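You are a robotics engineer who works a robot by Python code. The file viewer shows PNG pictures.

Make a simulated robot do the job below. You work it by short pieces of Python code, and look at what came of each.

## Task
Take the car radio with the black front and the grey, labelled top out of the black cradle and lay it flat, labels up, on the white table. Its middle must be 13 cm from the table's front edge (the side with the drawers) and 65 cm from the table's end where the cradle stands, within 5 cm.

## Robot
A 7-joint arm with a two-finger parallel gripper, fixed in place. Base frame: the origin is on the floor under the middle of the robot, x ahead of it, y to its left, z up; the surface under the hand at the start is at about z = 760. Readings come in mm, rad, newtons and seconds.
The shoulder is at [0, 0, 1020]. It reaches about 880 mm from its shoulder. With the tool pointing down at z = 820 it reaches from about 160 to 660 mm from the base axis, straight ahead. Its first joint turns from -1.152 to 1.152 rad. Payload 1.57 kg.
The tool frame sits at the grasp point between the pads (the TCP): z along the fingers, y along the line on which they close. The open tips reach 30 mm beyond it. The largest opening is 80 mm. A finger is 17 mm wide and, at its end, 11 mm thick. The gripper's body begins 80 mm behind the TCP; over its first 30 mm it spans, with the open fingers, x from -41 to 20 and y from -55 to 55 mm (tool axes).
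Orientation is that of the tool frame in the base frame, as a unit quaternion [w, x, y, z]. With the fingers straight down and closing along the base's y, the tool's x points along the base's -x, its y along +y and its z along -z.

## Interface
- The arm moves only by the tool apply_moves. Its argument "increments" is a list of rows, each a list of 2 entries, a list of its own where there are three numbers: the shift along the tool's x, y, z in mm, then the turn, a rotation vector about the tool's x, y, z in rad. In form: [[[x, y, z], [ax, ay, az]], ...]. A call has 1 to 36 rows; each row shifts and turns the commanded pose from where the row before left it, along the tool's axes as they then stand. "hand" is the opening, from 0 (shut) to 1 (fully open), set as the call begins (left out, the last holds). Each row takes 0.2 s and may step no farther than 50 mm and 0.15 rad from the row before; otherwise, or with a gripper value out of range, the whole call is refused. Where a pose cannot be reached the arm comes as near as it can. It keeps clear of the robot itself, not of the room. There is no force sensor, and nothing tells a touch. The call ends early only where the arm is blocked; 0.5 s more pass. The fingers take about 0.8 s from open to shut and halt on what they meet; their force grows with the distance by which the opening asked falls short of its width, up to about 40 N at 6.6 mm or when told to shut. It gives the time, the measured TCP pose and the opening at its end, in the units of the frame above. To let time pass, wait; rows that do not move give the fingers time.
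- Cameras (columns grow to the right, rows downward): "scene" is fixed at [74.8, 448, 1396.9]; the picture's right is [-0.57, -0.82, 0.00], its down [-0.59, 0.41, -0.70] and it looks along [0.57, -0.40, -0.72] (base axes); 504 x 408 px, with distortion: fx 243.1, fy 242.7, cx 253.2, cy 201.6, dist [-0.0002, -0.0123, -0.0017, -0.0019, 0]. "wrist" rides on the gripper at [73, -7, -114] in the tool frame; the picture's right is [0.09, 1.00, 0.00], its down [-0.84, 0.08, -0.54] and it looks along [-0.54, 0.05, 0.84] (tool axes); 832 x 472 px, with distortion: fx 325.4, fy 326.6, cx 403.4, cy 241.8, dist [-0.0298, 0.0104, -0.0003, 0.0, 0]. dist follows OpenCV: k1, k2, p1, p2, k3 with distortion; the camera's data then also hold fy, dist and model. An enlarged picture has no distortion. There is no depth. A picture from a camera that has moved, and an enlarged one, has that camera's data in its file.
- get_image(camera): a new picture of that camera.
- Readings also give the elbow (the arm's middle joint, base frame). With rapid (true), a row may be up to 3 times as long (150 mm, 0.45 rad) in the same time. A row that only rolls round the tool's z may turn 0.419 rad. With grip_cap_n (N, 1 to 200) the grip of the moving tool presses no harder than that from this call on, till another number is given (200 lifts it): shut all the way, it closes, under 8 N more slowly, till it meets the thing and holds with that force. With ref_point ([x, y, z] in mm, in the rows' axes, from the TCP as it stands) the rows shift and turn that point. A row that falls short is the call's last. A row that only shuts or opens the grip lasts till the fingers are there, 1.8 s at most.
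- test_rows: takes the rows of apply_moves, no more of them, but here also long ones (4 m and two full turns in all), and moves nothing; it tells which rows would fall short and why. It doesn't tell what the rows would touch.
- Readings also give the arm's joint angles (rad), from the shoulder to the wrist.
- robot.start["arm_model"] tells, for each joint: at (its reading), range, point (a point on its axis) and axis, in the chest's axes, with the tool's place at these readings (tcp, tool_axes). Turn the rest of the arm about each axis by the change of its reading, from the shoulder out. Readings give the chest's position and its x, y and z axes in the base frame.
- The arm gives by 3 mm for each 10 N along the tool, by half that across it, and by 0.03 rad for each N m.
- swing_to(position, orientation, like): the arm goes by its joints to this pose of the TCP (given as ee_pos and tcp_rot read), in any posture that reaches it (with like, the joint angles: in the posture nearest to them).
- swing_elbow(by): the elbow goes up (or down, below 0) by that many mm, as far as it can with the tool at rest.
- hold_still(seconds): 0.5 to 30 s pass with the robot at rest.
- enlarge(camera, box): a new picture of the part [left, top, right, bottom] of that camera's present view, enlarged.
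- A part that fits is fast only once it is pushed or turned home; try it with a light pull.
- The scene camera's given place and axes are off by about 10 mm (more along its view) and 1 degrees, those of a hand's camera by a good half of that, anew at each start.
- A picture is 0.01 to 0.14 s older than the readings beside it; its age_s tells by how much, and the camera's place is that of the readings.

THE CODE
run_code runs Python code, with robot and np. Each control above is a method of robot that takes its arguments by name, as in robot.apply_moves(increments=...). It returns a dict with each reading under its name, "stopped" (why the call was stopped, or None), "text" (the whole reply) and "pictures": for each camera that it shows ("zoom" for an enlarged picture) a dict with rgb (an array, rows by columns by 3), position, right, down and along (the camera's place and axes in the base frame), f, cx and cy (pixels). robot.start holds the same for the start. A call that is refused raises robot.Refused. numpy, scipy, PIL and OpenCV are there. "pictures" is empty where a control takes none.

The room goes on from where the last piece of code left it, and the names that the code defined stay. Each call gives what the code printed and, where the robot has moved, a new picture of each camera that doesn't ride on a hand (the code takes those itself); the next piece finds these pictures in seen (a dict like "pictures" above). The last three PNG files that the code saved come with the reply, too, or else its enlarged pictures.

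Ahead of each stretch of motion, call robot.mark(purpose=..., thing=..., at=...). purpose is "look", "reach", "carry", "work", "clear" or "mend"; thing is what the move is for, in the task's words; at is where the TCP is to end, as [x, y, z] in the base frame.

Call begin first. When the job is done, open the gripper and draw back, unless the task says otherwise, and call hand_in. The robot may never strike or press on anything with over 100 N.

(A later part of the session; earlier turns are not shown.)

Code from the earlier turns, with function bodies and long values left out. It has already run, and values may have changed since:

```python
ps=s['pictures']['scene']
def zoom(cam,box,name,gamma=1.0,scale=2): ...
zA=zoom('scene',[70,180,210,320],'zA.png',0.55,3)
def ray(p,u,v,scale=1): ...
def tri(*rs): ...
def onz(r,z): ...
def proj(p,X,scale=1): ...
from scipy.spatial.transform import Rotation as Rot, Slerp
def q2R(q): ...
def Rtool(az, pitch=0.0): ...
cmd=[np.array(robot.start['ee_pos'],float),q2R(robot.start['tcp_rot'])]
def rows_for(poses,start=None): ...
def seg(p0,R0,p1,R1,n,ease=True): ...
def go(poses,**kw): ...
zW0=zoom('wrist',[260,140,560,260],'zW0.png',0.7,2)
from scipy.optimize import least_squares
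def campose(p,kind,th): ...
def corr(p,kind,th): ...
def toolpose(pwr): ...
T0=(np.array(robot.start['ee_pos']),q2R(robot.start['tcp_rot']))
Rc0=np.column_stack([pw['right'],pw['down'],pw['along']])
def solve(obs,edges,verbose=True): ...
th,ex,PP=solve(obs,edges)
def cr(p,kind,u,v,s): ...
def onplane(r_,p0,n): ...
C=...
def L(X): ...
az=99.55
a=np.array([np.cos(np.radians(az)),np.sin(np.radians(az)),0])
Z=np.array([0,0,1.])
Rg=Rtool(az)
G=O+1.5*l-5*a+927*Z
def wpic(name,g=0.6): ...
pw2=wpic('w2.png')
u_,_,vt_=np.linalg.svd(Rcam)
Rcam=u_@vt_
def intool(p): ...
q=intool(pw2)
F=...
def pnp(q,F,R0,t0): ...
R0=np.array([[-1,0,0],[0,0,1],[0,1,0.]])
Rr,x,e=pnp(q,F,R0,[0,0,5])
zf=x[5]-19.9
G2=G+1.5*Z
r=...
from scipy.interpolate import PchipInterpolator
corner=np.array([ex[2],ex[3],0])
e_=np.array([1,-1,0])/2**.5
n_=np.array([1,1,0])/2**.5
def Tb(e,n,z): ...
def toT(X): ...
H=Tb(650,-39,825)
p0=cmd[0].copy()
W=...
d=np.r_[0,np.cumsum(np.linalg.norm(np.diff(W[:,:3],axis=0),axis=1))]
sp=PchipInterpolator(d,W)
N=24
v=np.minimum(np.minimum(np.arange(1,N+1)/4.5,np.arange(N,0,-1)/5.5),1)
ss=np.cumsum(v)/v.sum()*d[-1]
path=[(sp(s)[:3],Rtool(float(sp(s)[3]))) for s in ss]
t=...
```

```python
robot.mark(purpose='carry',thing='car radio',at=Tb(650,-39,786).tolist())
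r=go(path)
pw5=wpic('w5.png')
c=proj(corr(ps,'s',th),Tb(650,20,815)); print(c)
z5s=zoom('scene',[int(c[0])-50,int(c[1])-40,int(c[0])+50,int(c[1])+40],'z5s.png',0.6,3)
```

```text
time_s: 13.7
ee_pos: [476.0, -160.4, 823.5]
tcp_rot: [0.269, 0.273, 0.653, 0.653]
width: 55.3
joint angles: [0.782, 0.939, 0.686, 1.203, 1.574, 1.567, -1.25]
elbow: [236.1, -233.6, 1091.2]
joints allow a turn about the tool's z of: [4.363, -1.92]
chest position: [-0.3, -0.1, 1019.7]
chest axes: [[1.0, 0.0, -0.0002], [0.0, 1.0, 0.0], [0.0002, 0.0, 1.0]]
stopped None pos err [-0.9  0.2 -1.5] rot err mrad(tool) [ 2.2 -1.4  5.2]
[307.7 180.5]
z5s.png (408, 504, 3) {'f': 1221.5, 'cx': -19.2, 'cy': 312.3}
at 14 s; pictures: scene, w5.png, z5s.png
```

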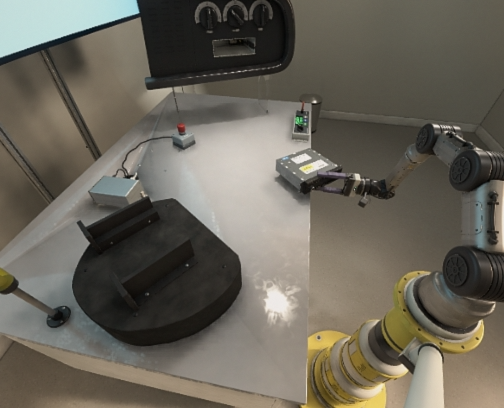

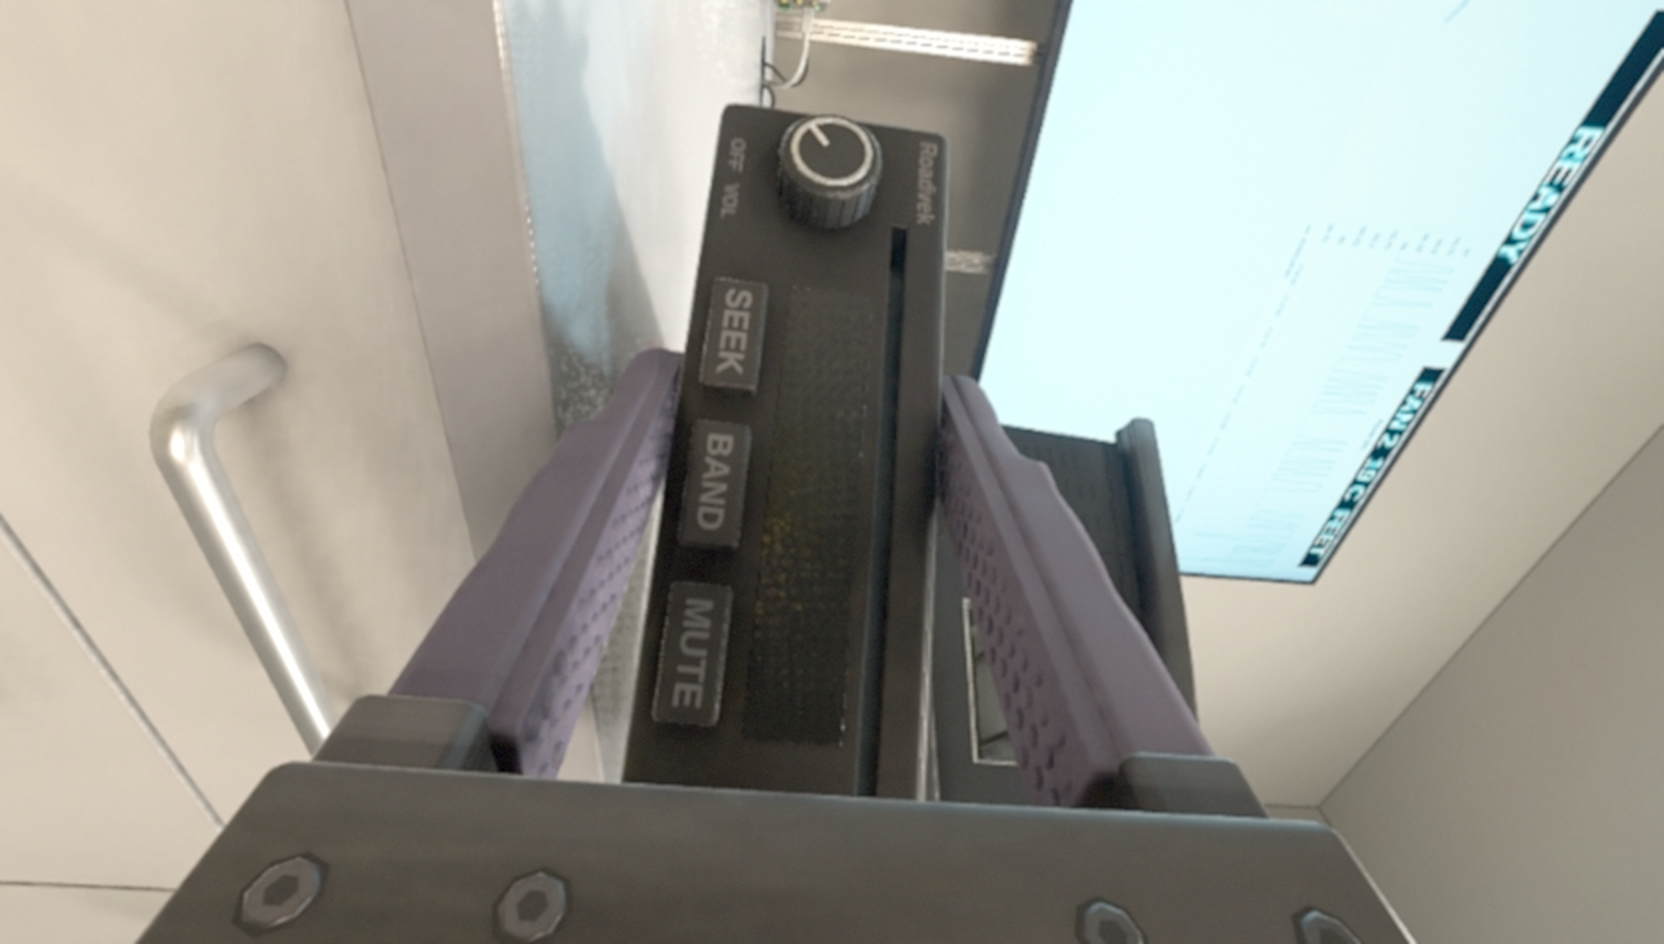

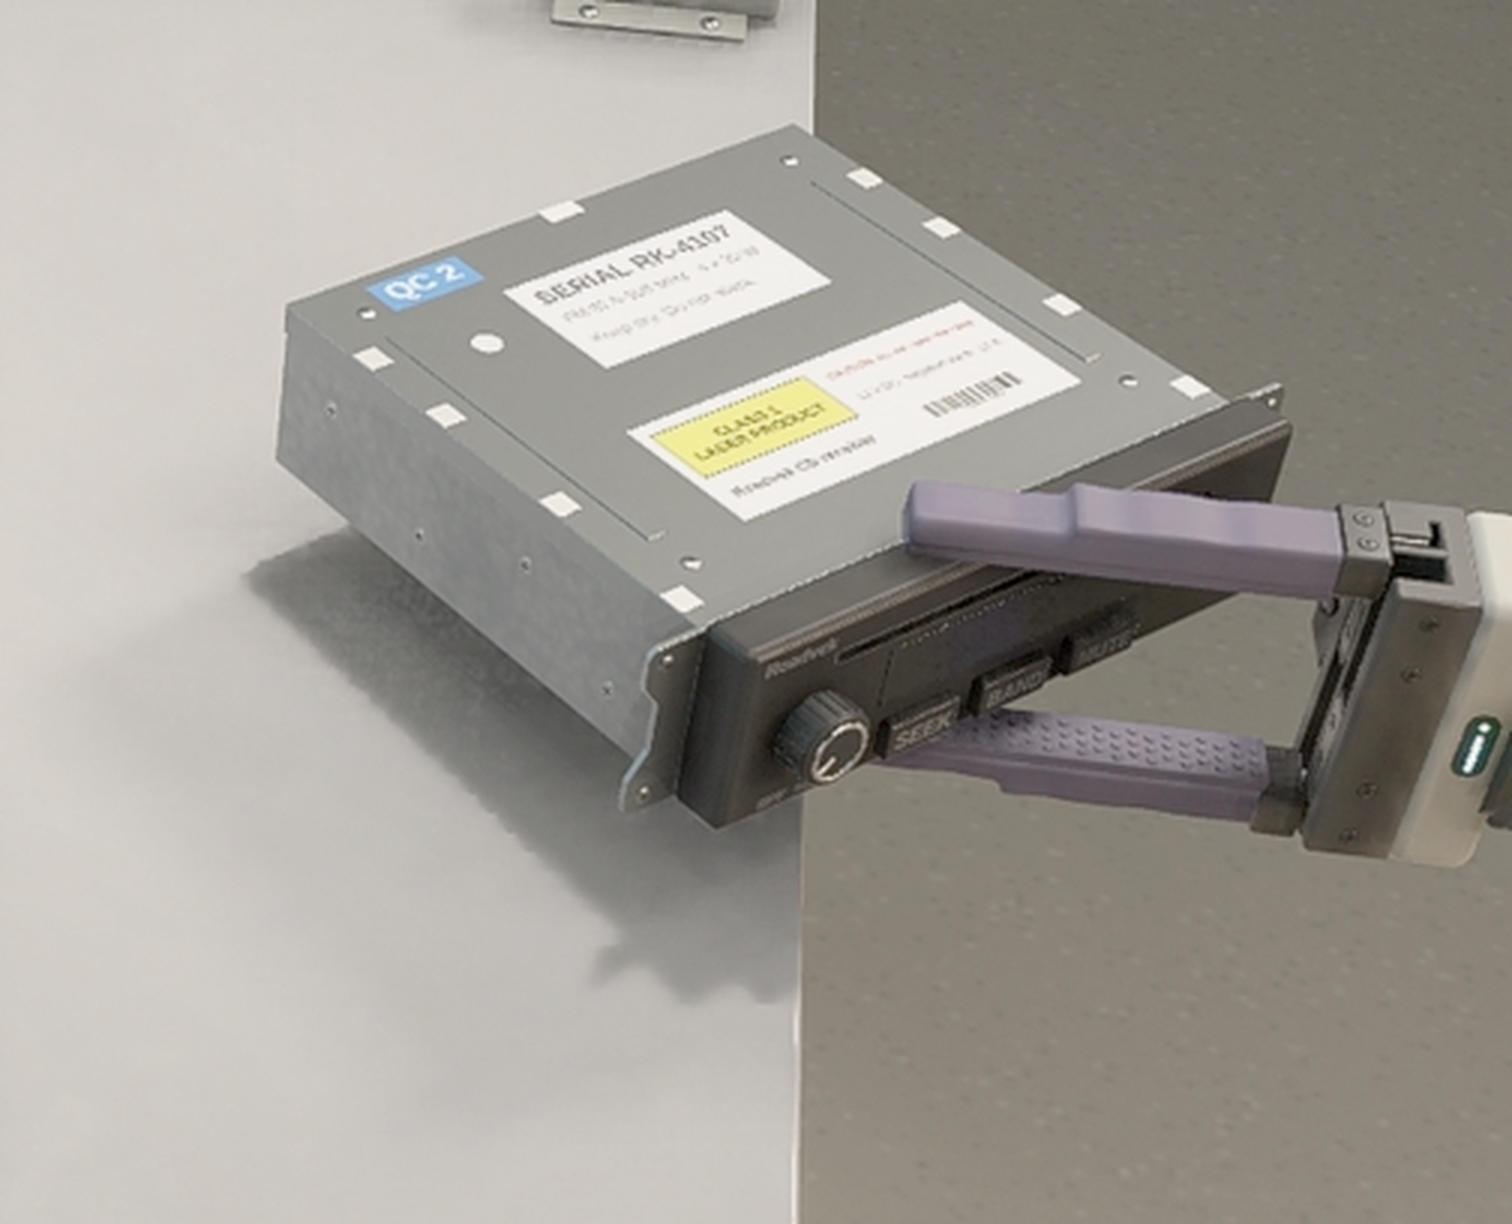

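```python
# radio model: l (right, seen from the front), a (to the rear), z above its bottom
def Lm(X): v=L(X); return np.array([v[0]-1.4,v[1],v[2]-899.5])
MP={k:Lm(PP[k]) for k in ['scr_nr','scr_fr','scr_nf','circ','c_nr','ser1','ser2','ser3','wl','yl']}
MP['scr_ff']=Lm(onz(cr(zA,'s',813,176,3),950.2)); MP['c_fr']=Lm(C['c_fr'])
for k,uv in {'ser4':(616,367),'wl2':(1013,418),'wl3':(810,203),'wl4':(668,277)}.items(): MP[k]=Lm(onz(cr(zA,'s',*uv,3),949.4))
MP.update(disp1=np.array([-43.3,-19.9,20]),disp2=np.array([-43.1,-19.9,37.7]),disp3=np.array([46.6,-19.9,20]),disp4=np.array([46.7,-19.9,37.6]),
          slot1=np.array([-62.3,-19.9,41]),slot2=np.array([-62.5,-19.9,44.6]),bezBL=np.array([-90.5,-19.9,0]),bezTL=np.array([-90.5,-19.9,54]),rb=np.array([-89.3,163,0]))
def fit(views,x0):
    def f(x):
        R=Rot.from_rotvec(x[:3]).as_matrix(); out=[]
        for q,sc,pts in views:
            for k,uv in pts.items():
                o,d=ray(q,*uv,sc); v=R@MP[k]+x[3:]-o; out+=list(np.cross(v,d)/(0.4+0.001*np.linalg.norm(v)))
        return np.array(out)
    s=least_squares(f,x0,loss='soft_l1'); R=Rot.from_rotvec(s.x[:3]).as_matrix(); t=s.x[3:]
    print('rms',np.sqrt(np.mean(s.fun**2)).round(2),'az',np.degrees(np.arctan2(R[1,1],R[0,1])).round(1),'pitch',np.degrees(np.arcsin(R[2,1])).round(1),'roll',np.degrees(np.arcsin(R[2,0])).round(1))
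    for n,X in {'FL':(-90,-20,0),'FR':(90,-20,0),'RL':(-89,163,0),'RR':(89,163,0),'mid':(0,71.5,25)}.items(): print(n,toT(R@np.array(X)+t))
    return R,t,s.x
sv={'scr_nr':(367,313),'scr_fr':(790,160),'scr_nf':(690,563),'scr_ff':(1128,381),'circ':(487,343),'c_nr':(287,304),'c_fr':(794,123),'ser1':(503,290),'ser2':(727,209),'ser3':(608,368),'ser4':(831,281),'wl':(626,432),'wl2':(746,521),'wl3':(1080,381),'wl4':(962,301),'rb':(276,458),'bezBL':(717,829)}
wv={'disp1':(791,286),'disp3':(743,739),'disp4':(842,745),'slot1':(893,228),'slot2':(907,229),'bezBL':(723,102),'bezTL':(946,134)}
x0=np.r_[0,0,np.radians(-95),480,-160,800]
Rr,tr,xr=fit([(corr(z5s,'s',th),3,sv)],x0)
Rr,tr,xr=fit([(corr(pw5,'w',th),2,wv)],x0)
Rr,tr,xr=fit([(corr(z5s,'s',th),3,sv),(corr(pw5,'w',th),2,wv)],x0)
Tm=(np.array(r['ee_pos']),q2R(r['tcp_rot']))
for nm,X in {'lowtip+':(8.5,-27.6,30),'lowtip-':(-8.5,-27.6,30),'uptip+':(8.5,27.6,30),'uptip-':(-8.5,27.6,30),'tcp':(0,0,0)}.items(): print(nm,Rr.T@(Tm[0]+Tm[1]@np.array(X)-tr),toT(Tm[0]+Tm[1]@np.array(X)))
# table edge from the hand picture
for uv in [(497,0),(520,200),(548,380)]: print('edge',toT(onz(cr(pw5,'w',*uv,2),758)),toT(onplane(cr(pw5,'w',*uv,2),corner,n_)))
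z5b=zoom('scene',[270,145,350,205],'z5b.png',0.6,3)
z5w=zoom('wrist',[230,0,530,250],'z5w.png',0.6,2)
```

```text
rms 0.27 az -2.4 pitch -2.0 roll -1.8
FL [594.9  26.1 792.2]
FR [ 716.6 -106.4  786.4]
RL [730.  149.2 785.7]
RR [850.4  18.3 780. ]
mid [724.2  21.8 811.1]
rms 0.46 az -4.2 pitch -2.2 roll -1.4
FL [594.8  26.8 797.4]
FR [ 712.3 -109.5  793.1]
RL [733.9 145.6 790.3]
RR [850.1  10.8 786.1]
mid [723.9  18.6 816.7]
rms 0.84 az -2.5 pitch -4.0 roll -1.5
FL [593.2  25.3 797.4]
FR [ 714.5 -107.6  792.8]
RL [728.6 147.9 784.6]
RR [848.5  16.4 780.1]
mid [722.9  21.2 813.7]
lowtip+ [-32.2  -8.6   0.8] [640.6  -9.6 795.9]
lowtip- [-20.8   3.9   1.8] [657.6  -9.6 795.8]
uptip+ [-33.5 -12.1  55.8] [640.9  -9.5 851.1]
uptip- [-22.1   0.4  56.9] [657.9  -9.5 851. ]
tcp [ -5.  -24.3  28. ] [649.2 -39.5 823.5]
edge [580.3   0.8 758. ] [580.4   0.  758.3]
edge [614.9  -0.9 758. ] [615.   -0.  757.6]
edge [656.9   1.3 758. ] [656.3  -0.  758.5]
z5b.png (408, 504, 3) {'f': 1526.9, 'cx': -105.4, 'cy': 371.0}
z5w.png (474, 832, 3) {'f': 608.2, 'cx': 460.7, 'cy': 458.1}
at 14 s; pictures: z5b.png, z5w.png
```

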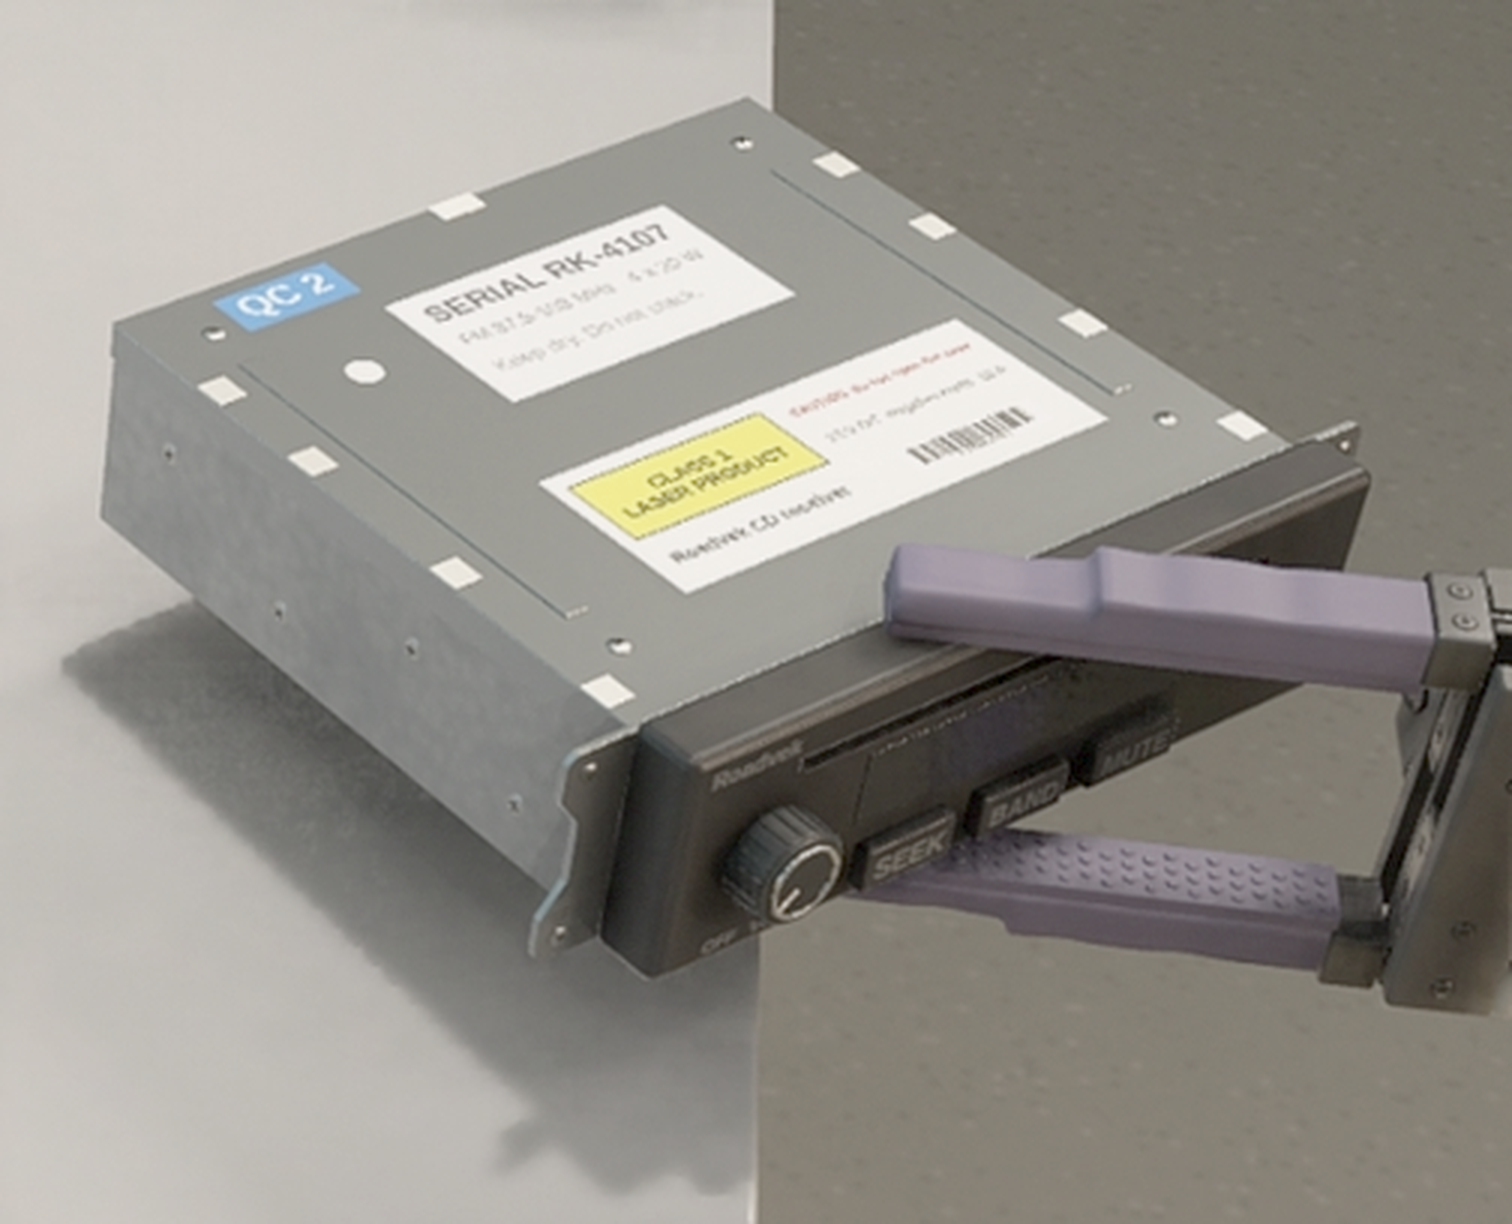

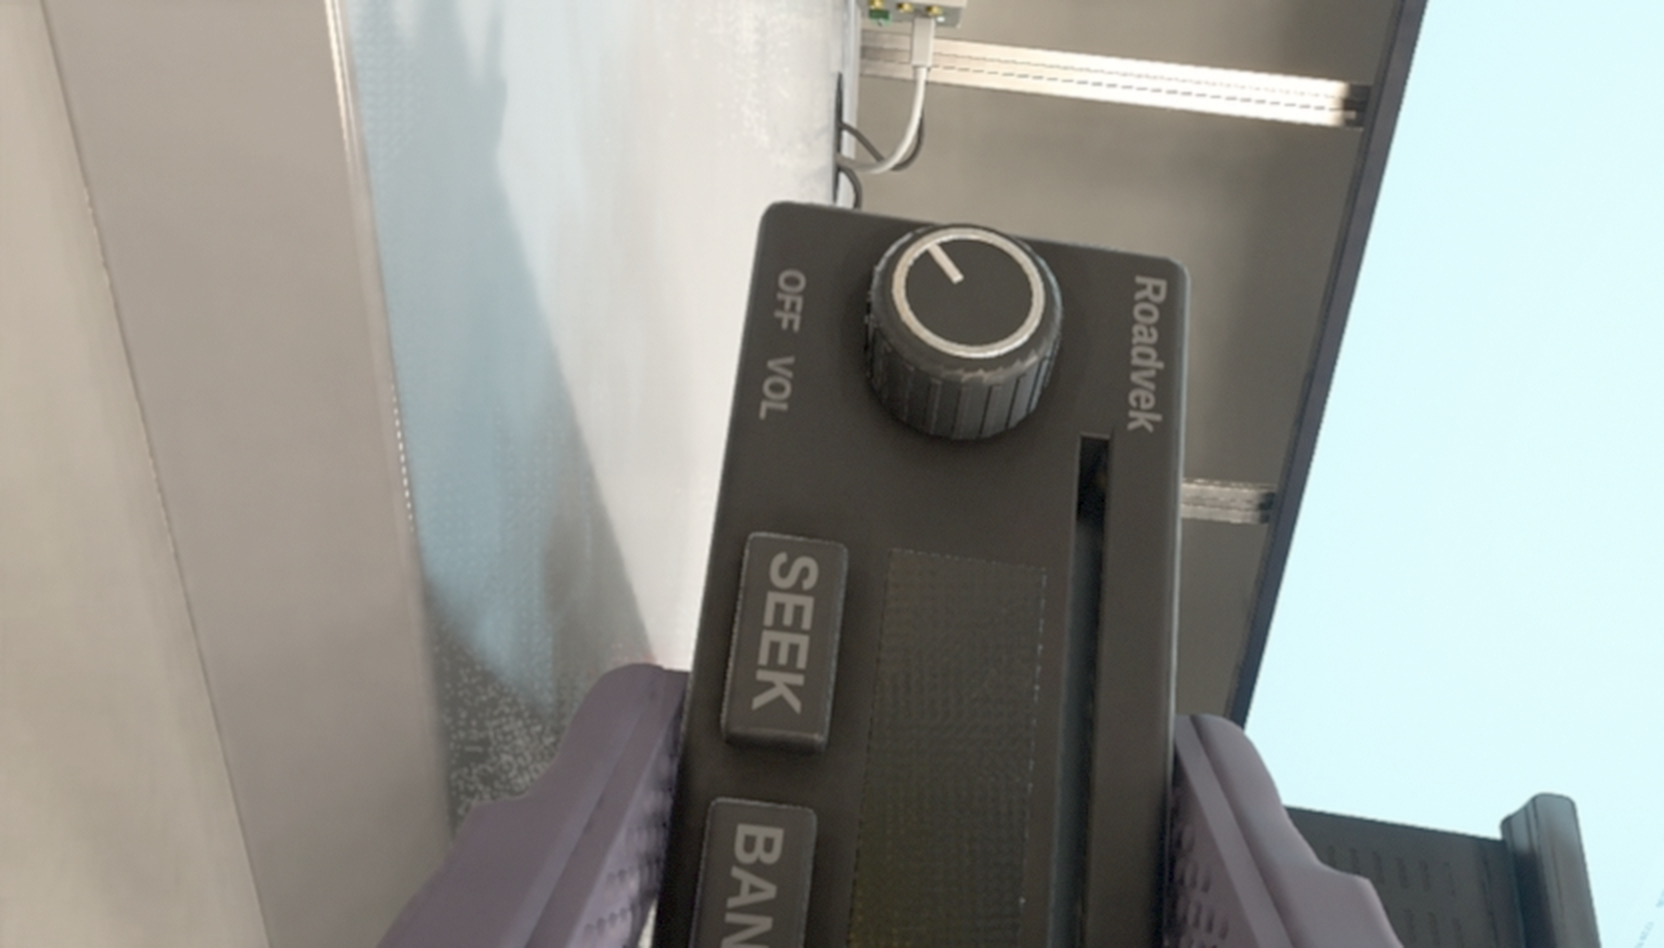

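```python
print('edge',[toT(onz(cr(z5s,'s',*uv,3),758)) for uv in [(815,50),(801,900),(797,1200)]])
print('upper tip',toT(onz(cr(z5s,'s',908,550,3),851.1)))
R45=Rtool(45)
D1=Tb(650,-37,800)
robot.mark(purpose='mend',thing='car radio',at=Tb(650,-36,786).tolist())
r=go(seg(cmd[0],cmd[1],D1,R45,9))
pw6=wpic('w6.png')
z6s=zoom('scene',[257,140,357,220],'z6s.png',0.6,3)
```

```text
edge [array([1015. ,    2.1,  758. ]), array([611.4,   1.4, 758. ]), array([510.7,   1. , 758. ])]
upper tip [637.3  -7.7 851.1]
time_s: 16.5
ee_pos: [478.5, -159.4, 800.3]
tcp_rot: [0.27, 0.272, 0.654, 0.652]
width: 55.3
joint angles: [0.775, 1.033, 0.621, 1.197, 1.581, 1.566, -1.281]
elbow: [242.7, -237.5, 1071.2]
joints allow a turn about the tool's z of: [4.363, -1.92]
chest position: [-0.2, -0.1, 1019.7]
chest axes: [[1.0, 0.0, -0.0002], [0.0, 1.0, 0.0001], [0.0002, -0.0001, 1.0]]
stopped None pos err [ 0.2 -0.3  0.3] rot err mrad(tool) [ 3.7 -1.4  1.5]
z6s.png (408, 504, 3) {'f': 1221.5, 'cx': -19.2, 'cy': 312.3}
at 17 s; pictures: scene, w6.png, z6s.png
```

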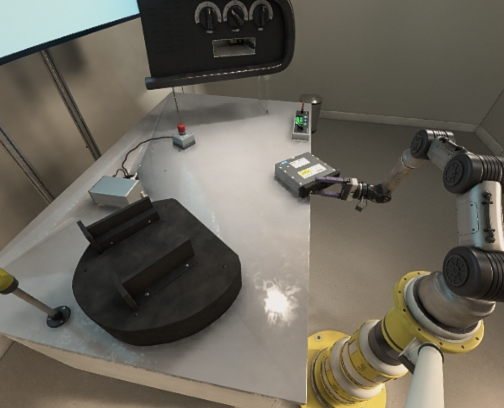

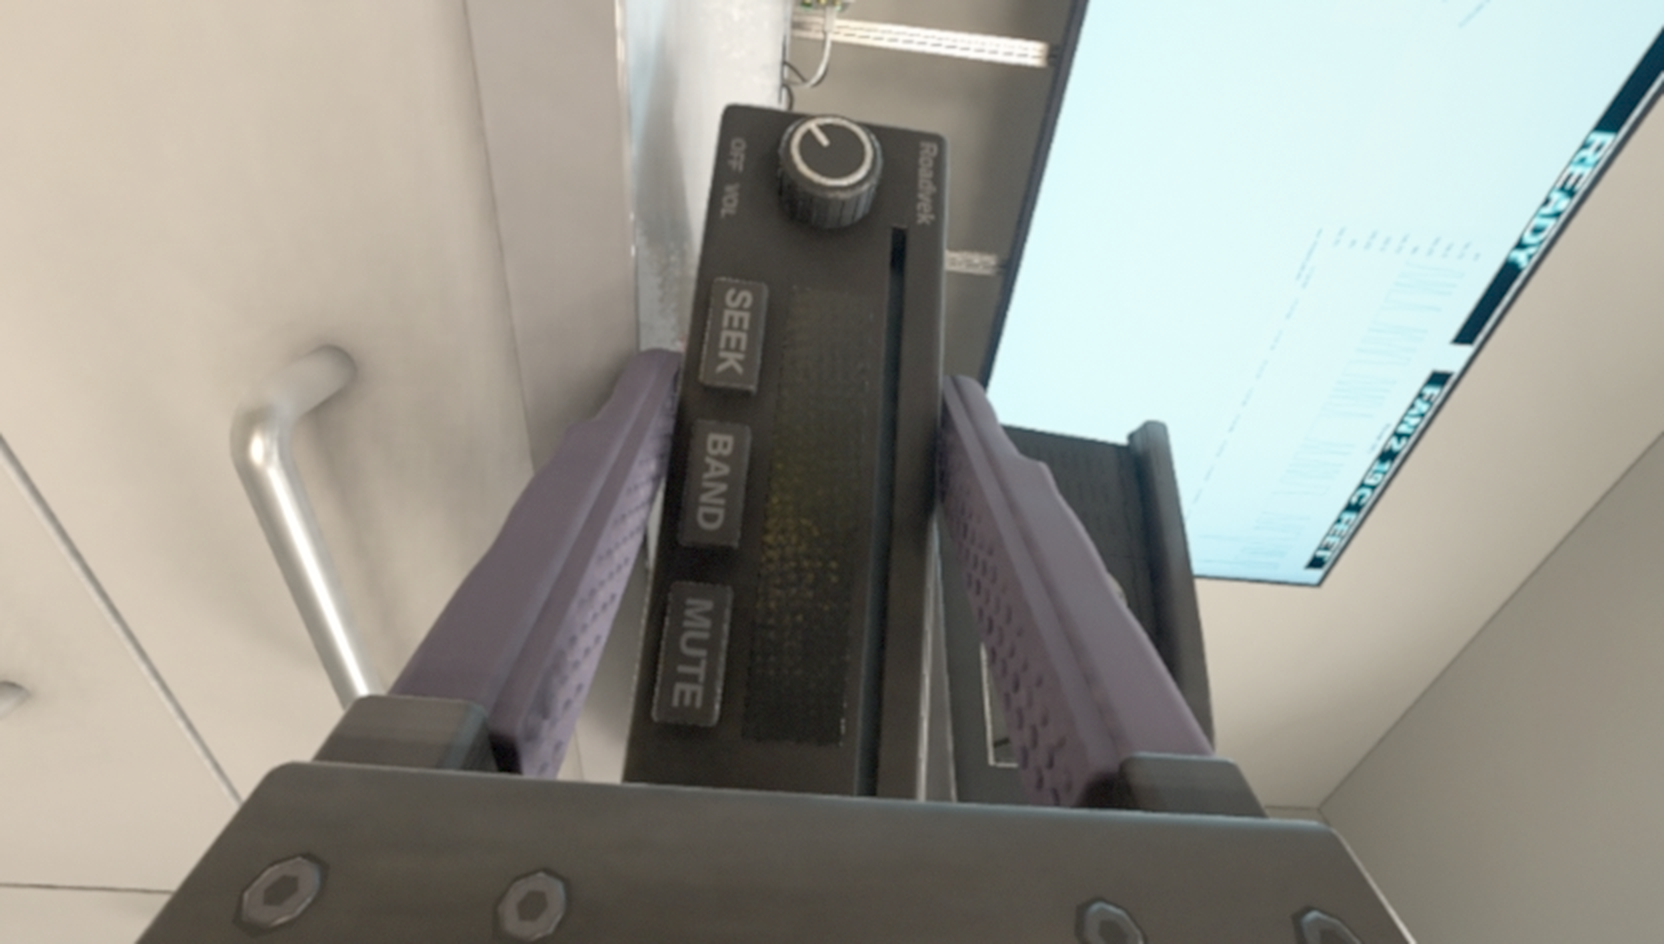

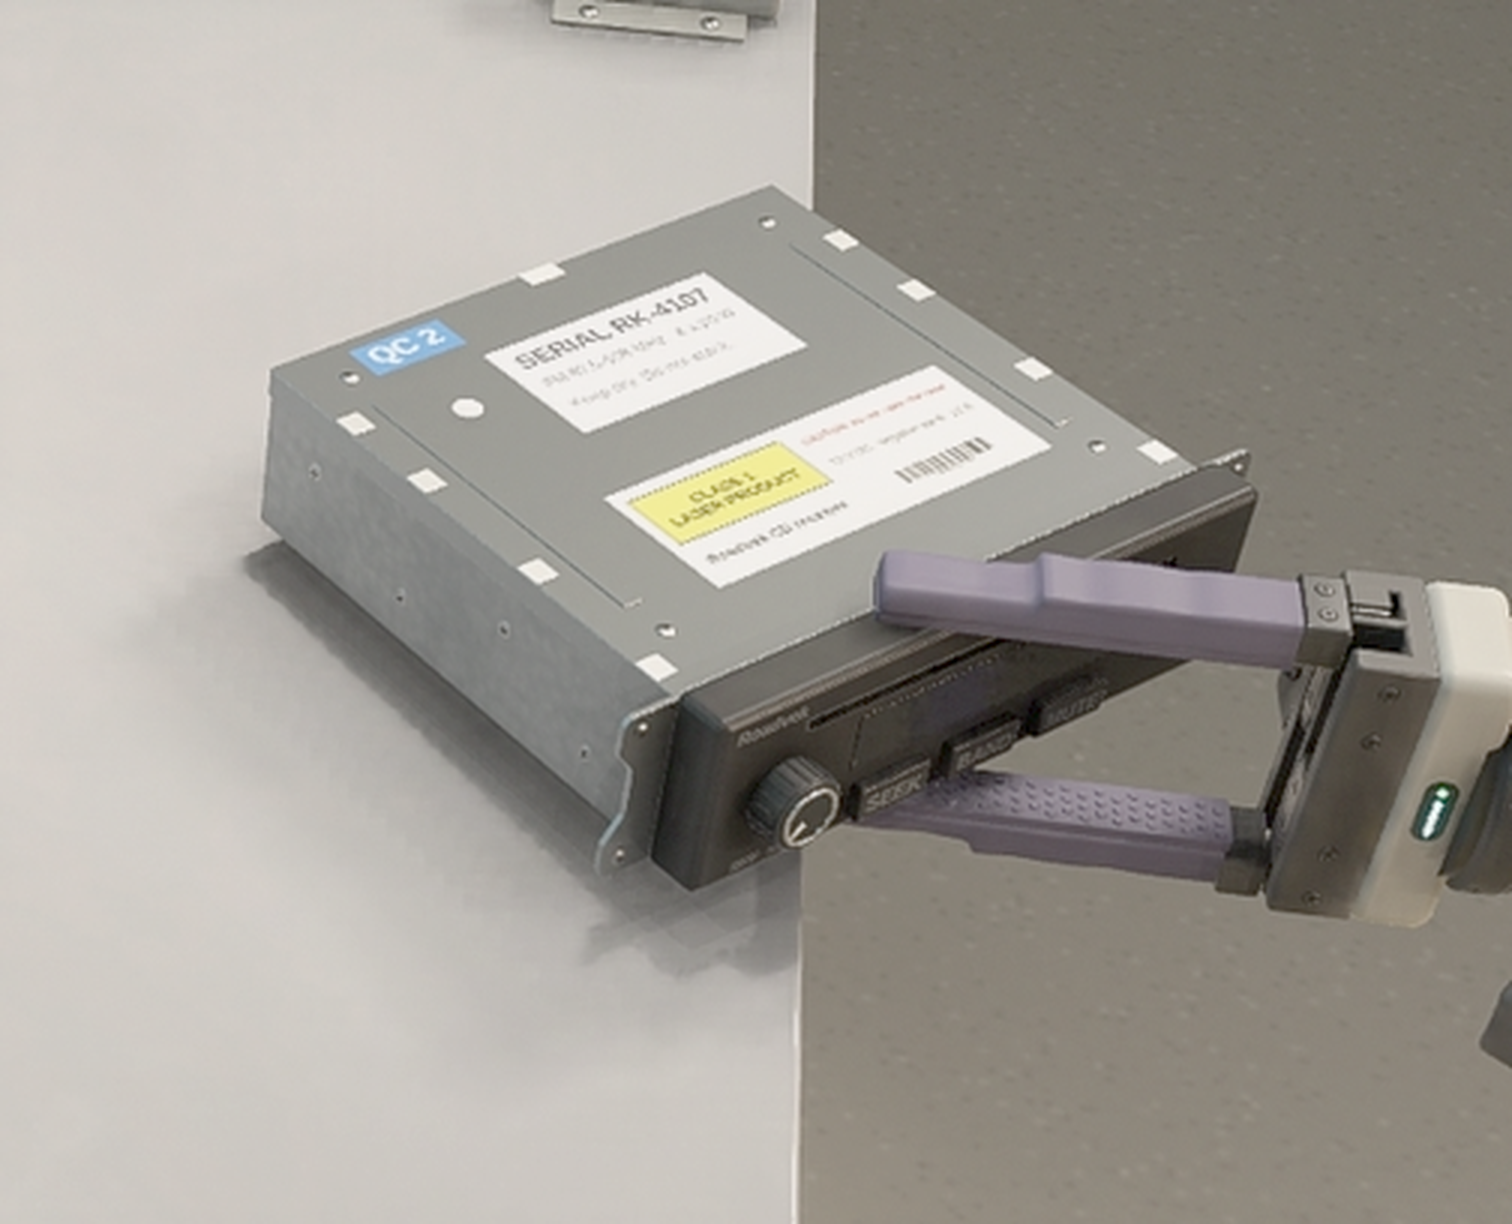

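```python
def edge_plane(p,uvs):
    rs=[cr(p,'w',*uv,2) for uv in uvs]; o=toT(rs[0][0]); sl=[]
    for oo,d in rs: sl.append((d[2])/(d@n_))
    return o,np.array(sl)
o5,s5=edge_plane(pw5,[(497,0),(520,200),(548,380)]); o6,s6=edge_plane(pw6,[(619,0),(630,200),(638,340)])
print(o5,s5.round(3).tolist(),o6,s6.round(3).tolist())
for n in (-4,0,4): print(n,(o5[2]+s5.mean()*(n-o5[1])).round(1),(o6[2]+s6.mean()*(n-o6[1])).round(1))
q=intool(pw6)
print('edge in tool at z=37',[onz(ray(q,*uv,2),37) for uv in [(619,0),(630,200),(638,340)]])
```

```text
[ 586.3 -147.5  816.9] [-0.397, -0.402, -0.396] [ 586.8 -145.5  793.3] [-0.243, -0.241, -0.238]
-4 759.8 759.3
0 758.2 758.3
4 756.6 757.3
edge in tool at z=37 [array([ 70.5, -41.7,  37. ]), array([ 36.6, -41.3,  37. ]), array([  6.2, -40.9,  37. ])]
at 17 s; pictures: none, as the robot has not moved
```

```python
D2=Tb(650,-36,786)
r=go(seg(cmd[0],cmd[1],D2,R45,6))
pw7=wpic('w7.png')
q=intool(pw7)
if r['stopped'] is None and abs(r['ee_pos'][2]-786)<3.5 and r['width']<57:
    robot.mark(purpose='clear',thing='car radio',at=D2.tolist())
    r=go([(D2,R45)]*2,hand=0.8)
    pw8=wpic('w8.png')
z8s=zoom('scene',[257,145,357,225],'z8s.png',0.6,3)
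```

```text
time_s: 18.0
ee_pos: [479.0, -159.4, 787.9]
tcp_rot: [0.281, 0.262, 0.654, 0.652]
width: 55.0
joint angles: [0.775, 1.072, 0.623, 1.164, 1.585, 1.574, -1.316]
elbow: [244.9, -238.1, 1055.9]
joints allow a turn about the tool's z of: [4.363, -1.92]
chest position: [-0.3, -0.1, 1019.7]
chest axes: [[1.0, 0.0, -0.0001], [0.0, 1.0, 0.0], [0.0001, 0.0, 1.0]]
stopped None pos err [-0.  -1.   1.9] rot err mrad(tool) [ -7.7  -2.7 -25.9]
time_s: 19.5
ee_pos: [477.8, -157.0, 785.2]
tcp_rot: [0.271, 0.27, 0.652, 0.654]
width: 64.0
joint angles: [0.775, 1.075, 0.621, 1.168, 1.583, 1.569, -1.293]
elbow: [248.6, -238.2, 1056.8]
joints allow a turn about the tool's z of: [4.363, -1.92]
chest position: [-0.4, -0.1, 1019.7]
chest axes: [[1.0, 0.0, 0.0], [0.0, 1.0, 0.0], [0.0, 0.0, 1.0]]
stopped None pos err [-1.2  1.4 -0.8] rot err mrad(tool) [-3.2 -0.  -0.2]
z8s.png (408, 504, 3) {'f': 1221.5, 'cx': -19.2, 'cy': 287.1}
at 19 s; pictures: scene, w7.png, w8.png, z8s.png
```

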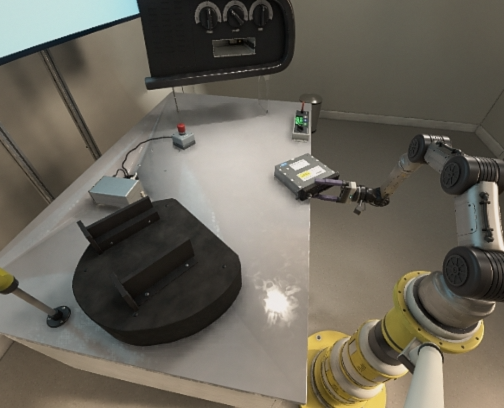

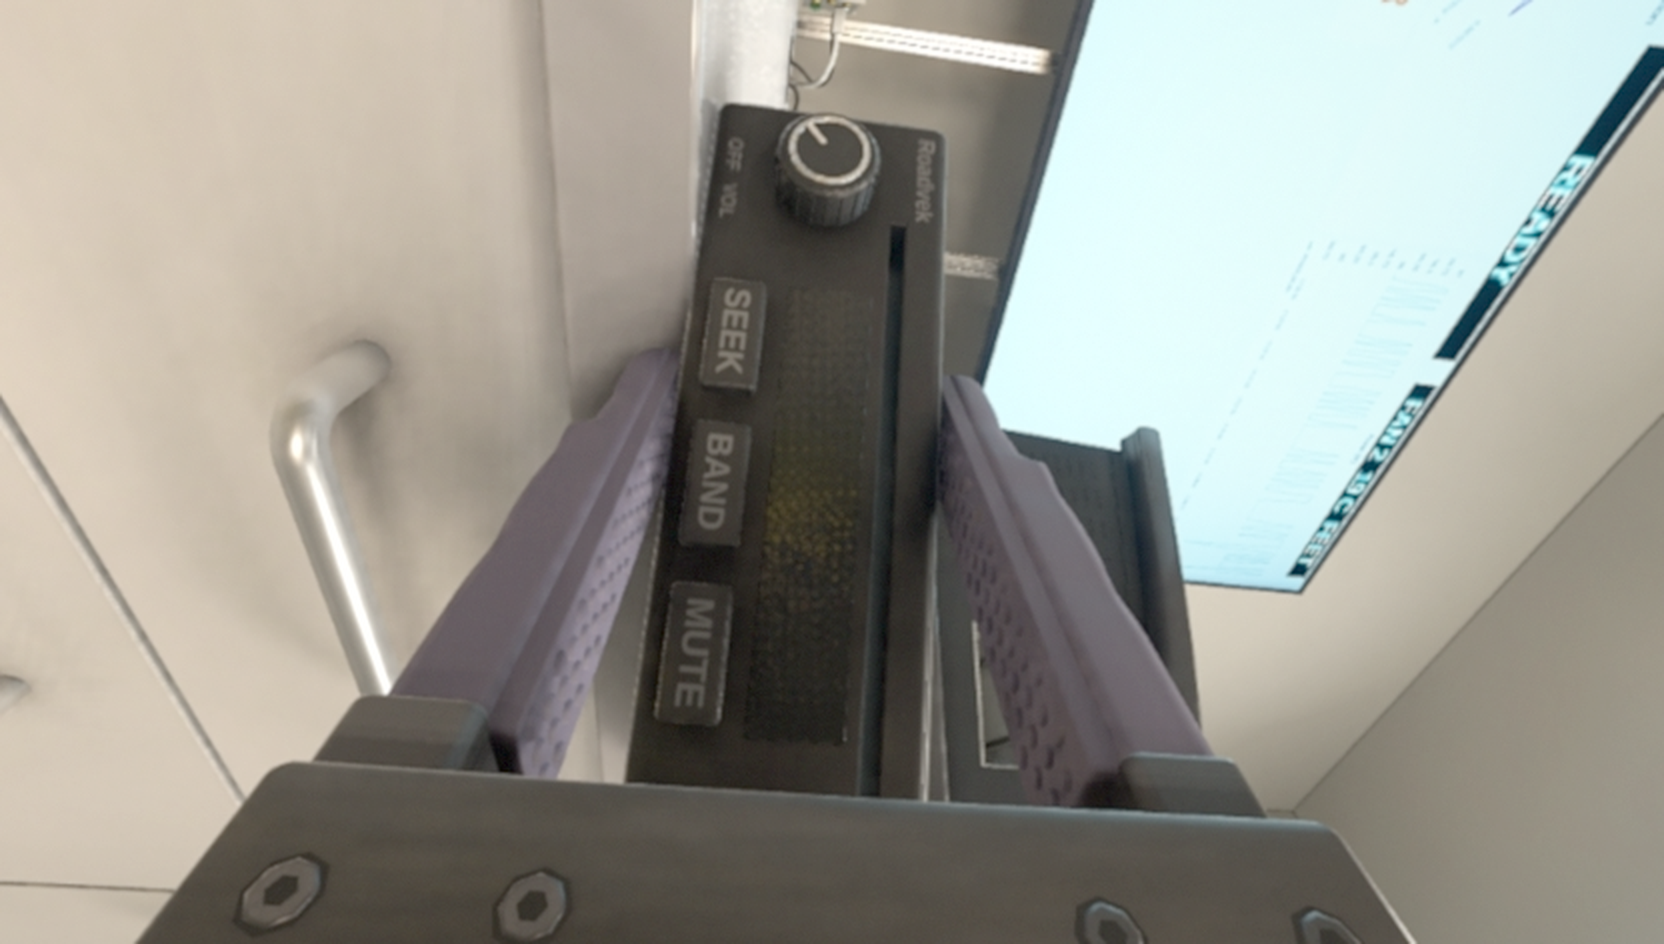

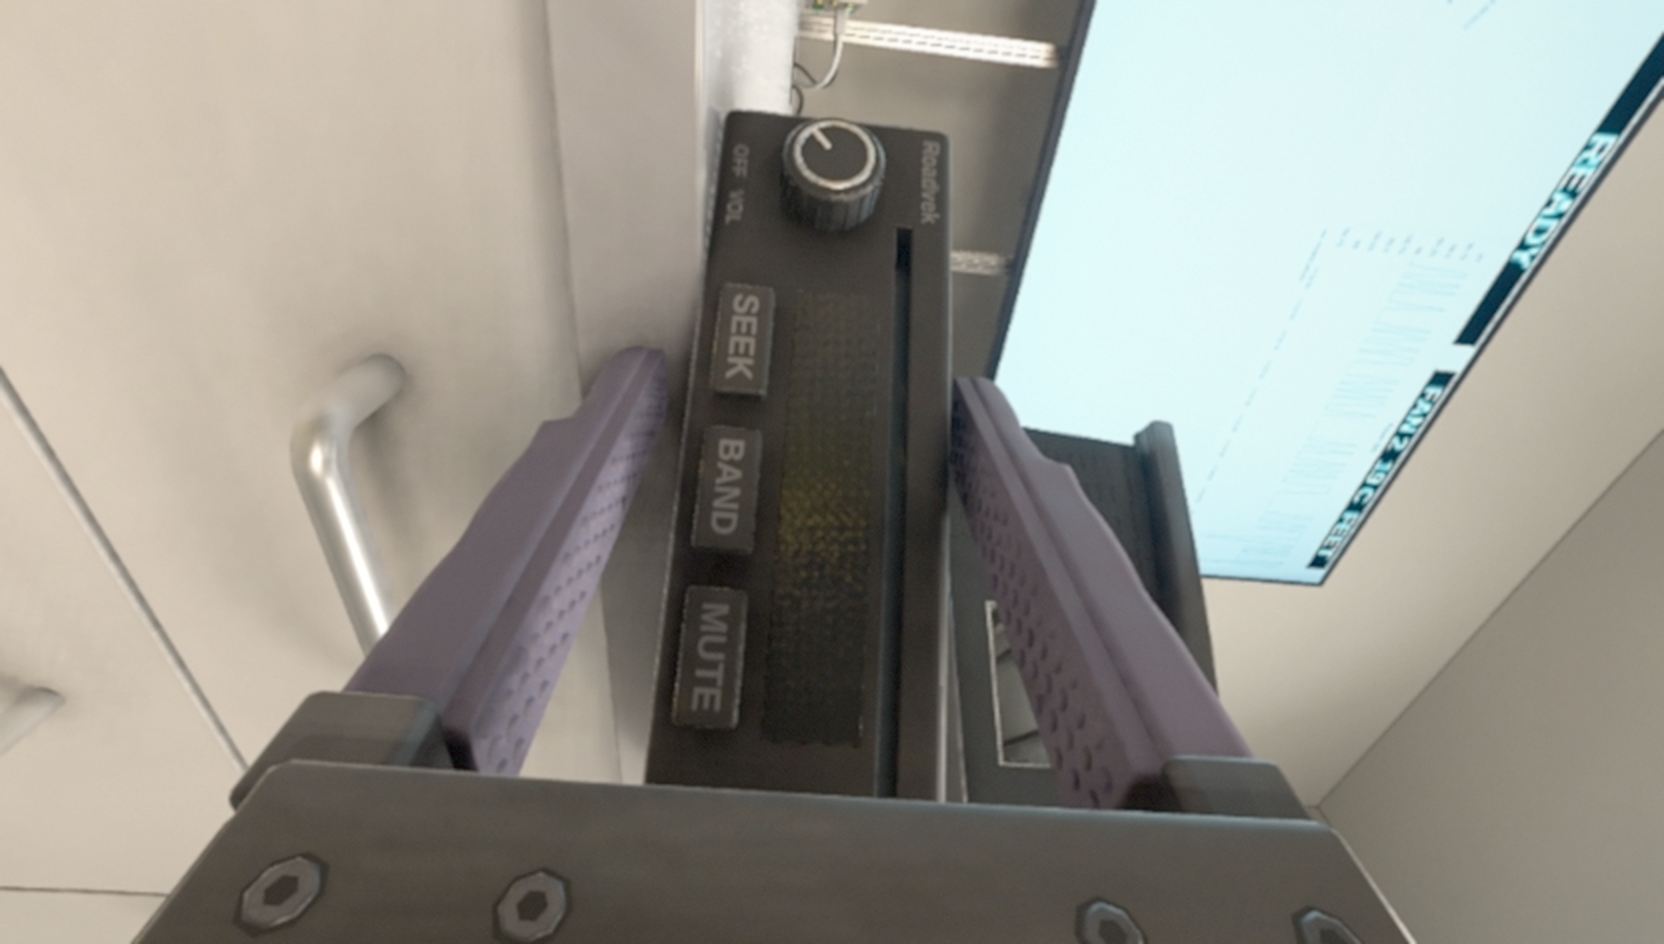

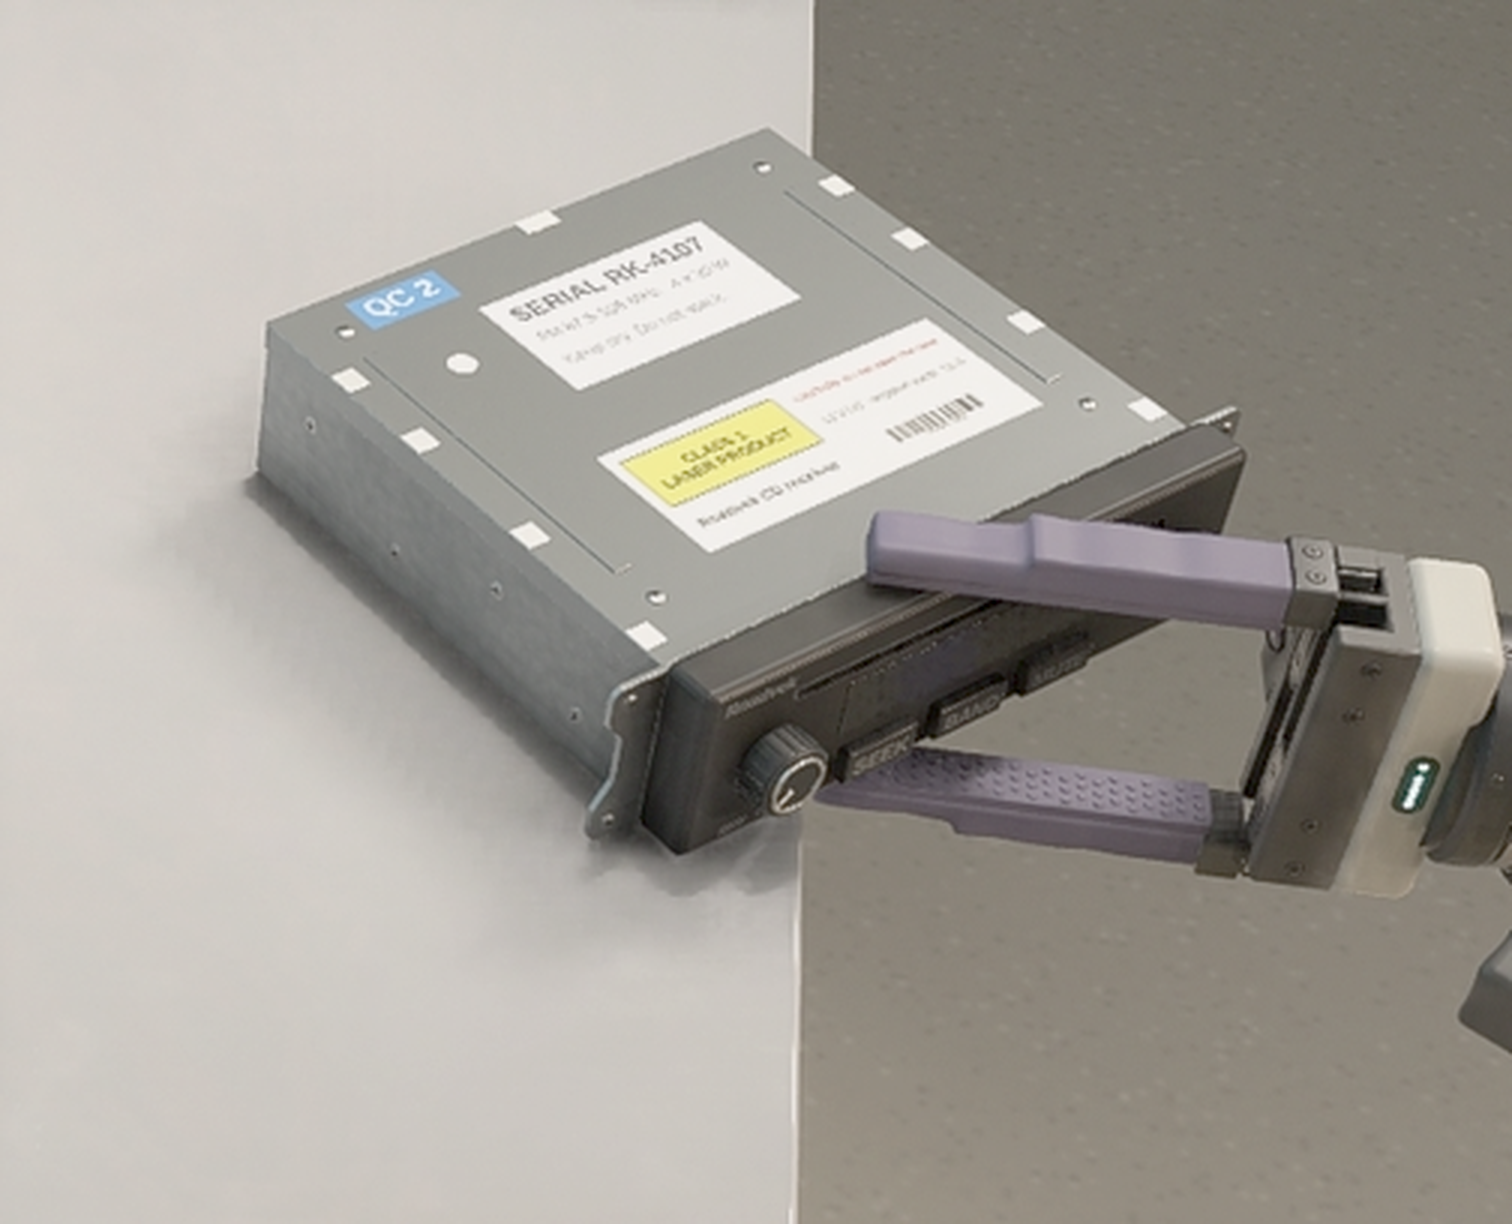

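```python
sv={'scr_nr':(346,330),'scr_fr':(762,167),'scr_nf':(657,596),'scr_ff':(1088,404),'circ':(462,363),'c_nr':(267,322),'c_fr':(767,128),'ser1':(479,307),'ser2':(700,220),'ser3':(580,390),'ser4':(801,296),'wl':(597,458),'wl2':(711,552),'wl3':(1043,404),'wl4':(929,319),'rb':(256,470),'bezBL':(682,853)}
wv={'disp3':(762,741),'disp4':(860,745),'slot1':(897,228),'slot2':(912,229),'bezBL':(727,110),'bezTL':(950,132)}
fit([(corr(z8s,'s',th),3,sv)],xr); fit([(corr(pw8,'w',th),2,wv)],xr)
Rr,tr,xr=fit([(corr(z8s,'s',th),3,sv),(corr(pw8,'w',th),2,wv)],xr)
def rot2(t): return np.array([[np.cos(t),-np.sin(t)],[np.sin(t),np.cos(t)]])
def simpush(mid,ang,a_c,disp,mu=0.6,c=75,com=(0,5)):
    # table coords (e,n); ang: angle of radio's l axis; point pusher on the right side (l=+89) at a=a_c
    com=np.array(com,float); X=np.array(mid,float)+rot2(ang)@com; p=np.array([89,a_c-71.5])-com; dv=np.array(disp,float)/300
    for i in range(300):
        v=rot2(ang).T@dv; J=np.array([-p[1],p[0]]); A=np.eye(2)+np.outer(J,J)/c**2; f=np.linalg.solve(A,v)
        if abs(f[1])>-mu*f[0]:
            f=np.array([-1,mu*np.sign(f[1])]); f*=v[0]/(A@f)[0]; p=p+v-A@f
        X=X+rot2(ang)@f; ang+=J@f/c**2
    return X-rot2(ang)@com,np.degrees(ang),p[1]+com[1]+71.5
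mid=toT(Rr@np.array([0,71.5,25])+tr)[:2]; ang=np.radians(-47.5)
for a_c,disp in [(60,(-76,110)),(55,(-85,105)),(50,(-95,100)),(65,(-68,118))]:
    print(a_c,disp)
    for mu,c,com in [(0.6,75,(0,5)),(0.3,75,(0,5)),(0.8,110,(0,5)),(0.8,75,(0,-8)),(0.8,75,(0,15))]: print('  ',mu,c,com,simpush(mid,ang,a_c,disp,mu,c,com))
```

```text
rms 0.28 az -2.4 pitch -0.4 roll -0.8
FL [594.   29.5 757.6]
FR [ 716.  -102.9  755.2]
RL [729.3 152.7 756.5]
RR [849.9  21.8 754.1]
mid [722.7  25.1 780.8]
rms 0.33 az -3.5 pitch 0.7 roll -0.2
FL [595.8  30.1 760.6]
FR [ 715.1 -104.7  760. ]
RL [733.5 150.6 762.9]
RR [851.5  17.3 762.2]
mid [723.8  23.1 786.4]
rms 0.73 az -2.5 pitch -1.9 roll -0.3
FL [594.   28.7 760.6]
FR [ 715.5 -104.1  759.7]
RL [729.6 151.4 754.6]
RR [849.8  20.1 753.7]
mid [722.9  24.5 782.1]
60 (-76, 110)
   0.6 75 (0, 5) (array([651.7, 137.7]), np.float64(-51.190295997981565), np.float64(60.0))
   0.3 75 (0, 5) (array([651.7, 137.7]), np.float64(-51.190295997981565), np.float64(60.0))
   0.8 110 (0, 5) (array([649.7, 136.4]), np.float64(-49.65137362405846), np.float64(60.0))
   0.8 75 (0, -8) (array([637.4, 126.8]), np.float64(-39.679754608010505), np.float64(60.0))
   0.8 75 (0, 15) (array([663.2, 143.6]), np.float64(-59.41422568478142), np.float64(60.0))
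55 (-85, 105)
   0.6 75 (0, 5) (array([657.8, 138.8]), np.float64(-61.45714632197483), np.float64(55.0))
   0.3 75 (0, 5) (array([657.8, 138.8]), np.float64(-61.45714632197483), np.float64(55.0))
   0.8 110 (0, 5) (array([649.4, 135.6]), np.float64(-55.73082127608424), np.float64(55.0))
   0.8 75 (0, -8) (array([641.7, 131.7]), np.float64(-50.27042329452119), np.float64(55.0))
   0.8 75 (0, 15) (array([669. , 141.7]), np.float64(-68.77897923041313), np.float64(55.0))
50 (-95, 100)
   0.6 75 (0, 5) (array([664.4, 135.6]), np.float64(-71.52020416839694), np.float64(50.0))
   0.3 75 (0, 5) (array([664.4, 135.6]), np.float64(-71.52020416839694), np.float64(50.0))
   0.8 110 (0, 5) (array([649.3, 133. ]), np.float64(-61.942245014847224), np.float64(50.0))
   0.8 75 (0, -8) (array([648.4, 132.8]), np.float64(-61.388391974776155), np.float64(50.0))
   0.8 75 (0, 15) (array([674.1, 135.9]), np.float64(-77.58490874702791), np.float64(50.0))
65 (-68, 118)
   0.6 75 (0, 5) (array([646.3, 134.8]), np.float64(-40.07519768659564), np.float64(65.0))
   0.3 75 (0, 5) (array([646.3, 134.8]), np.float64(-40.07519768659564), np.float64(65.0))
   0.8 110 (0, 5) (array([649.8, 138.1]), np.float64(-43.198269597136765), np.float64(65.0))
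   0.8 75 (0, -8) (array([635.3, 121. ]), np.float64(-28.720517580888508), np.float64(65.0))
   0.8 75 (0, 15) (array([656.7, 143.9]), np.float64(-48.981449628912436), np.float64(65.0))
at 19 s; pictures: none, as the robot has not moved
```

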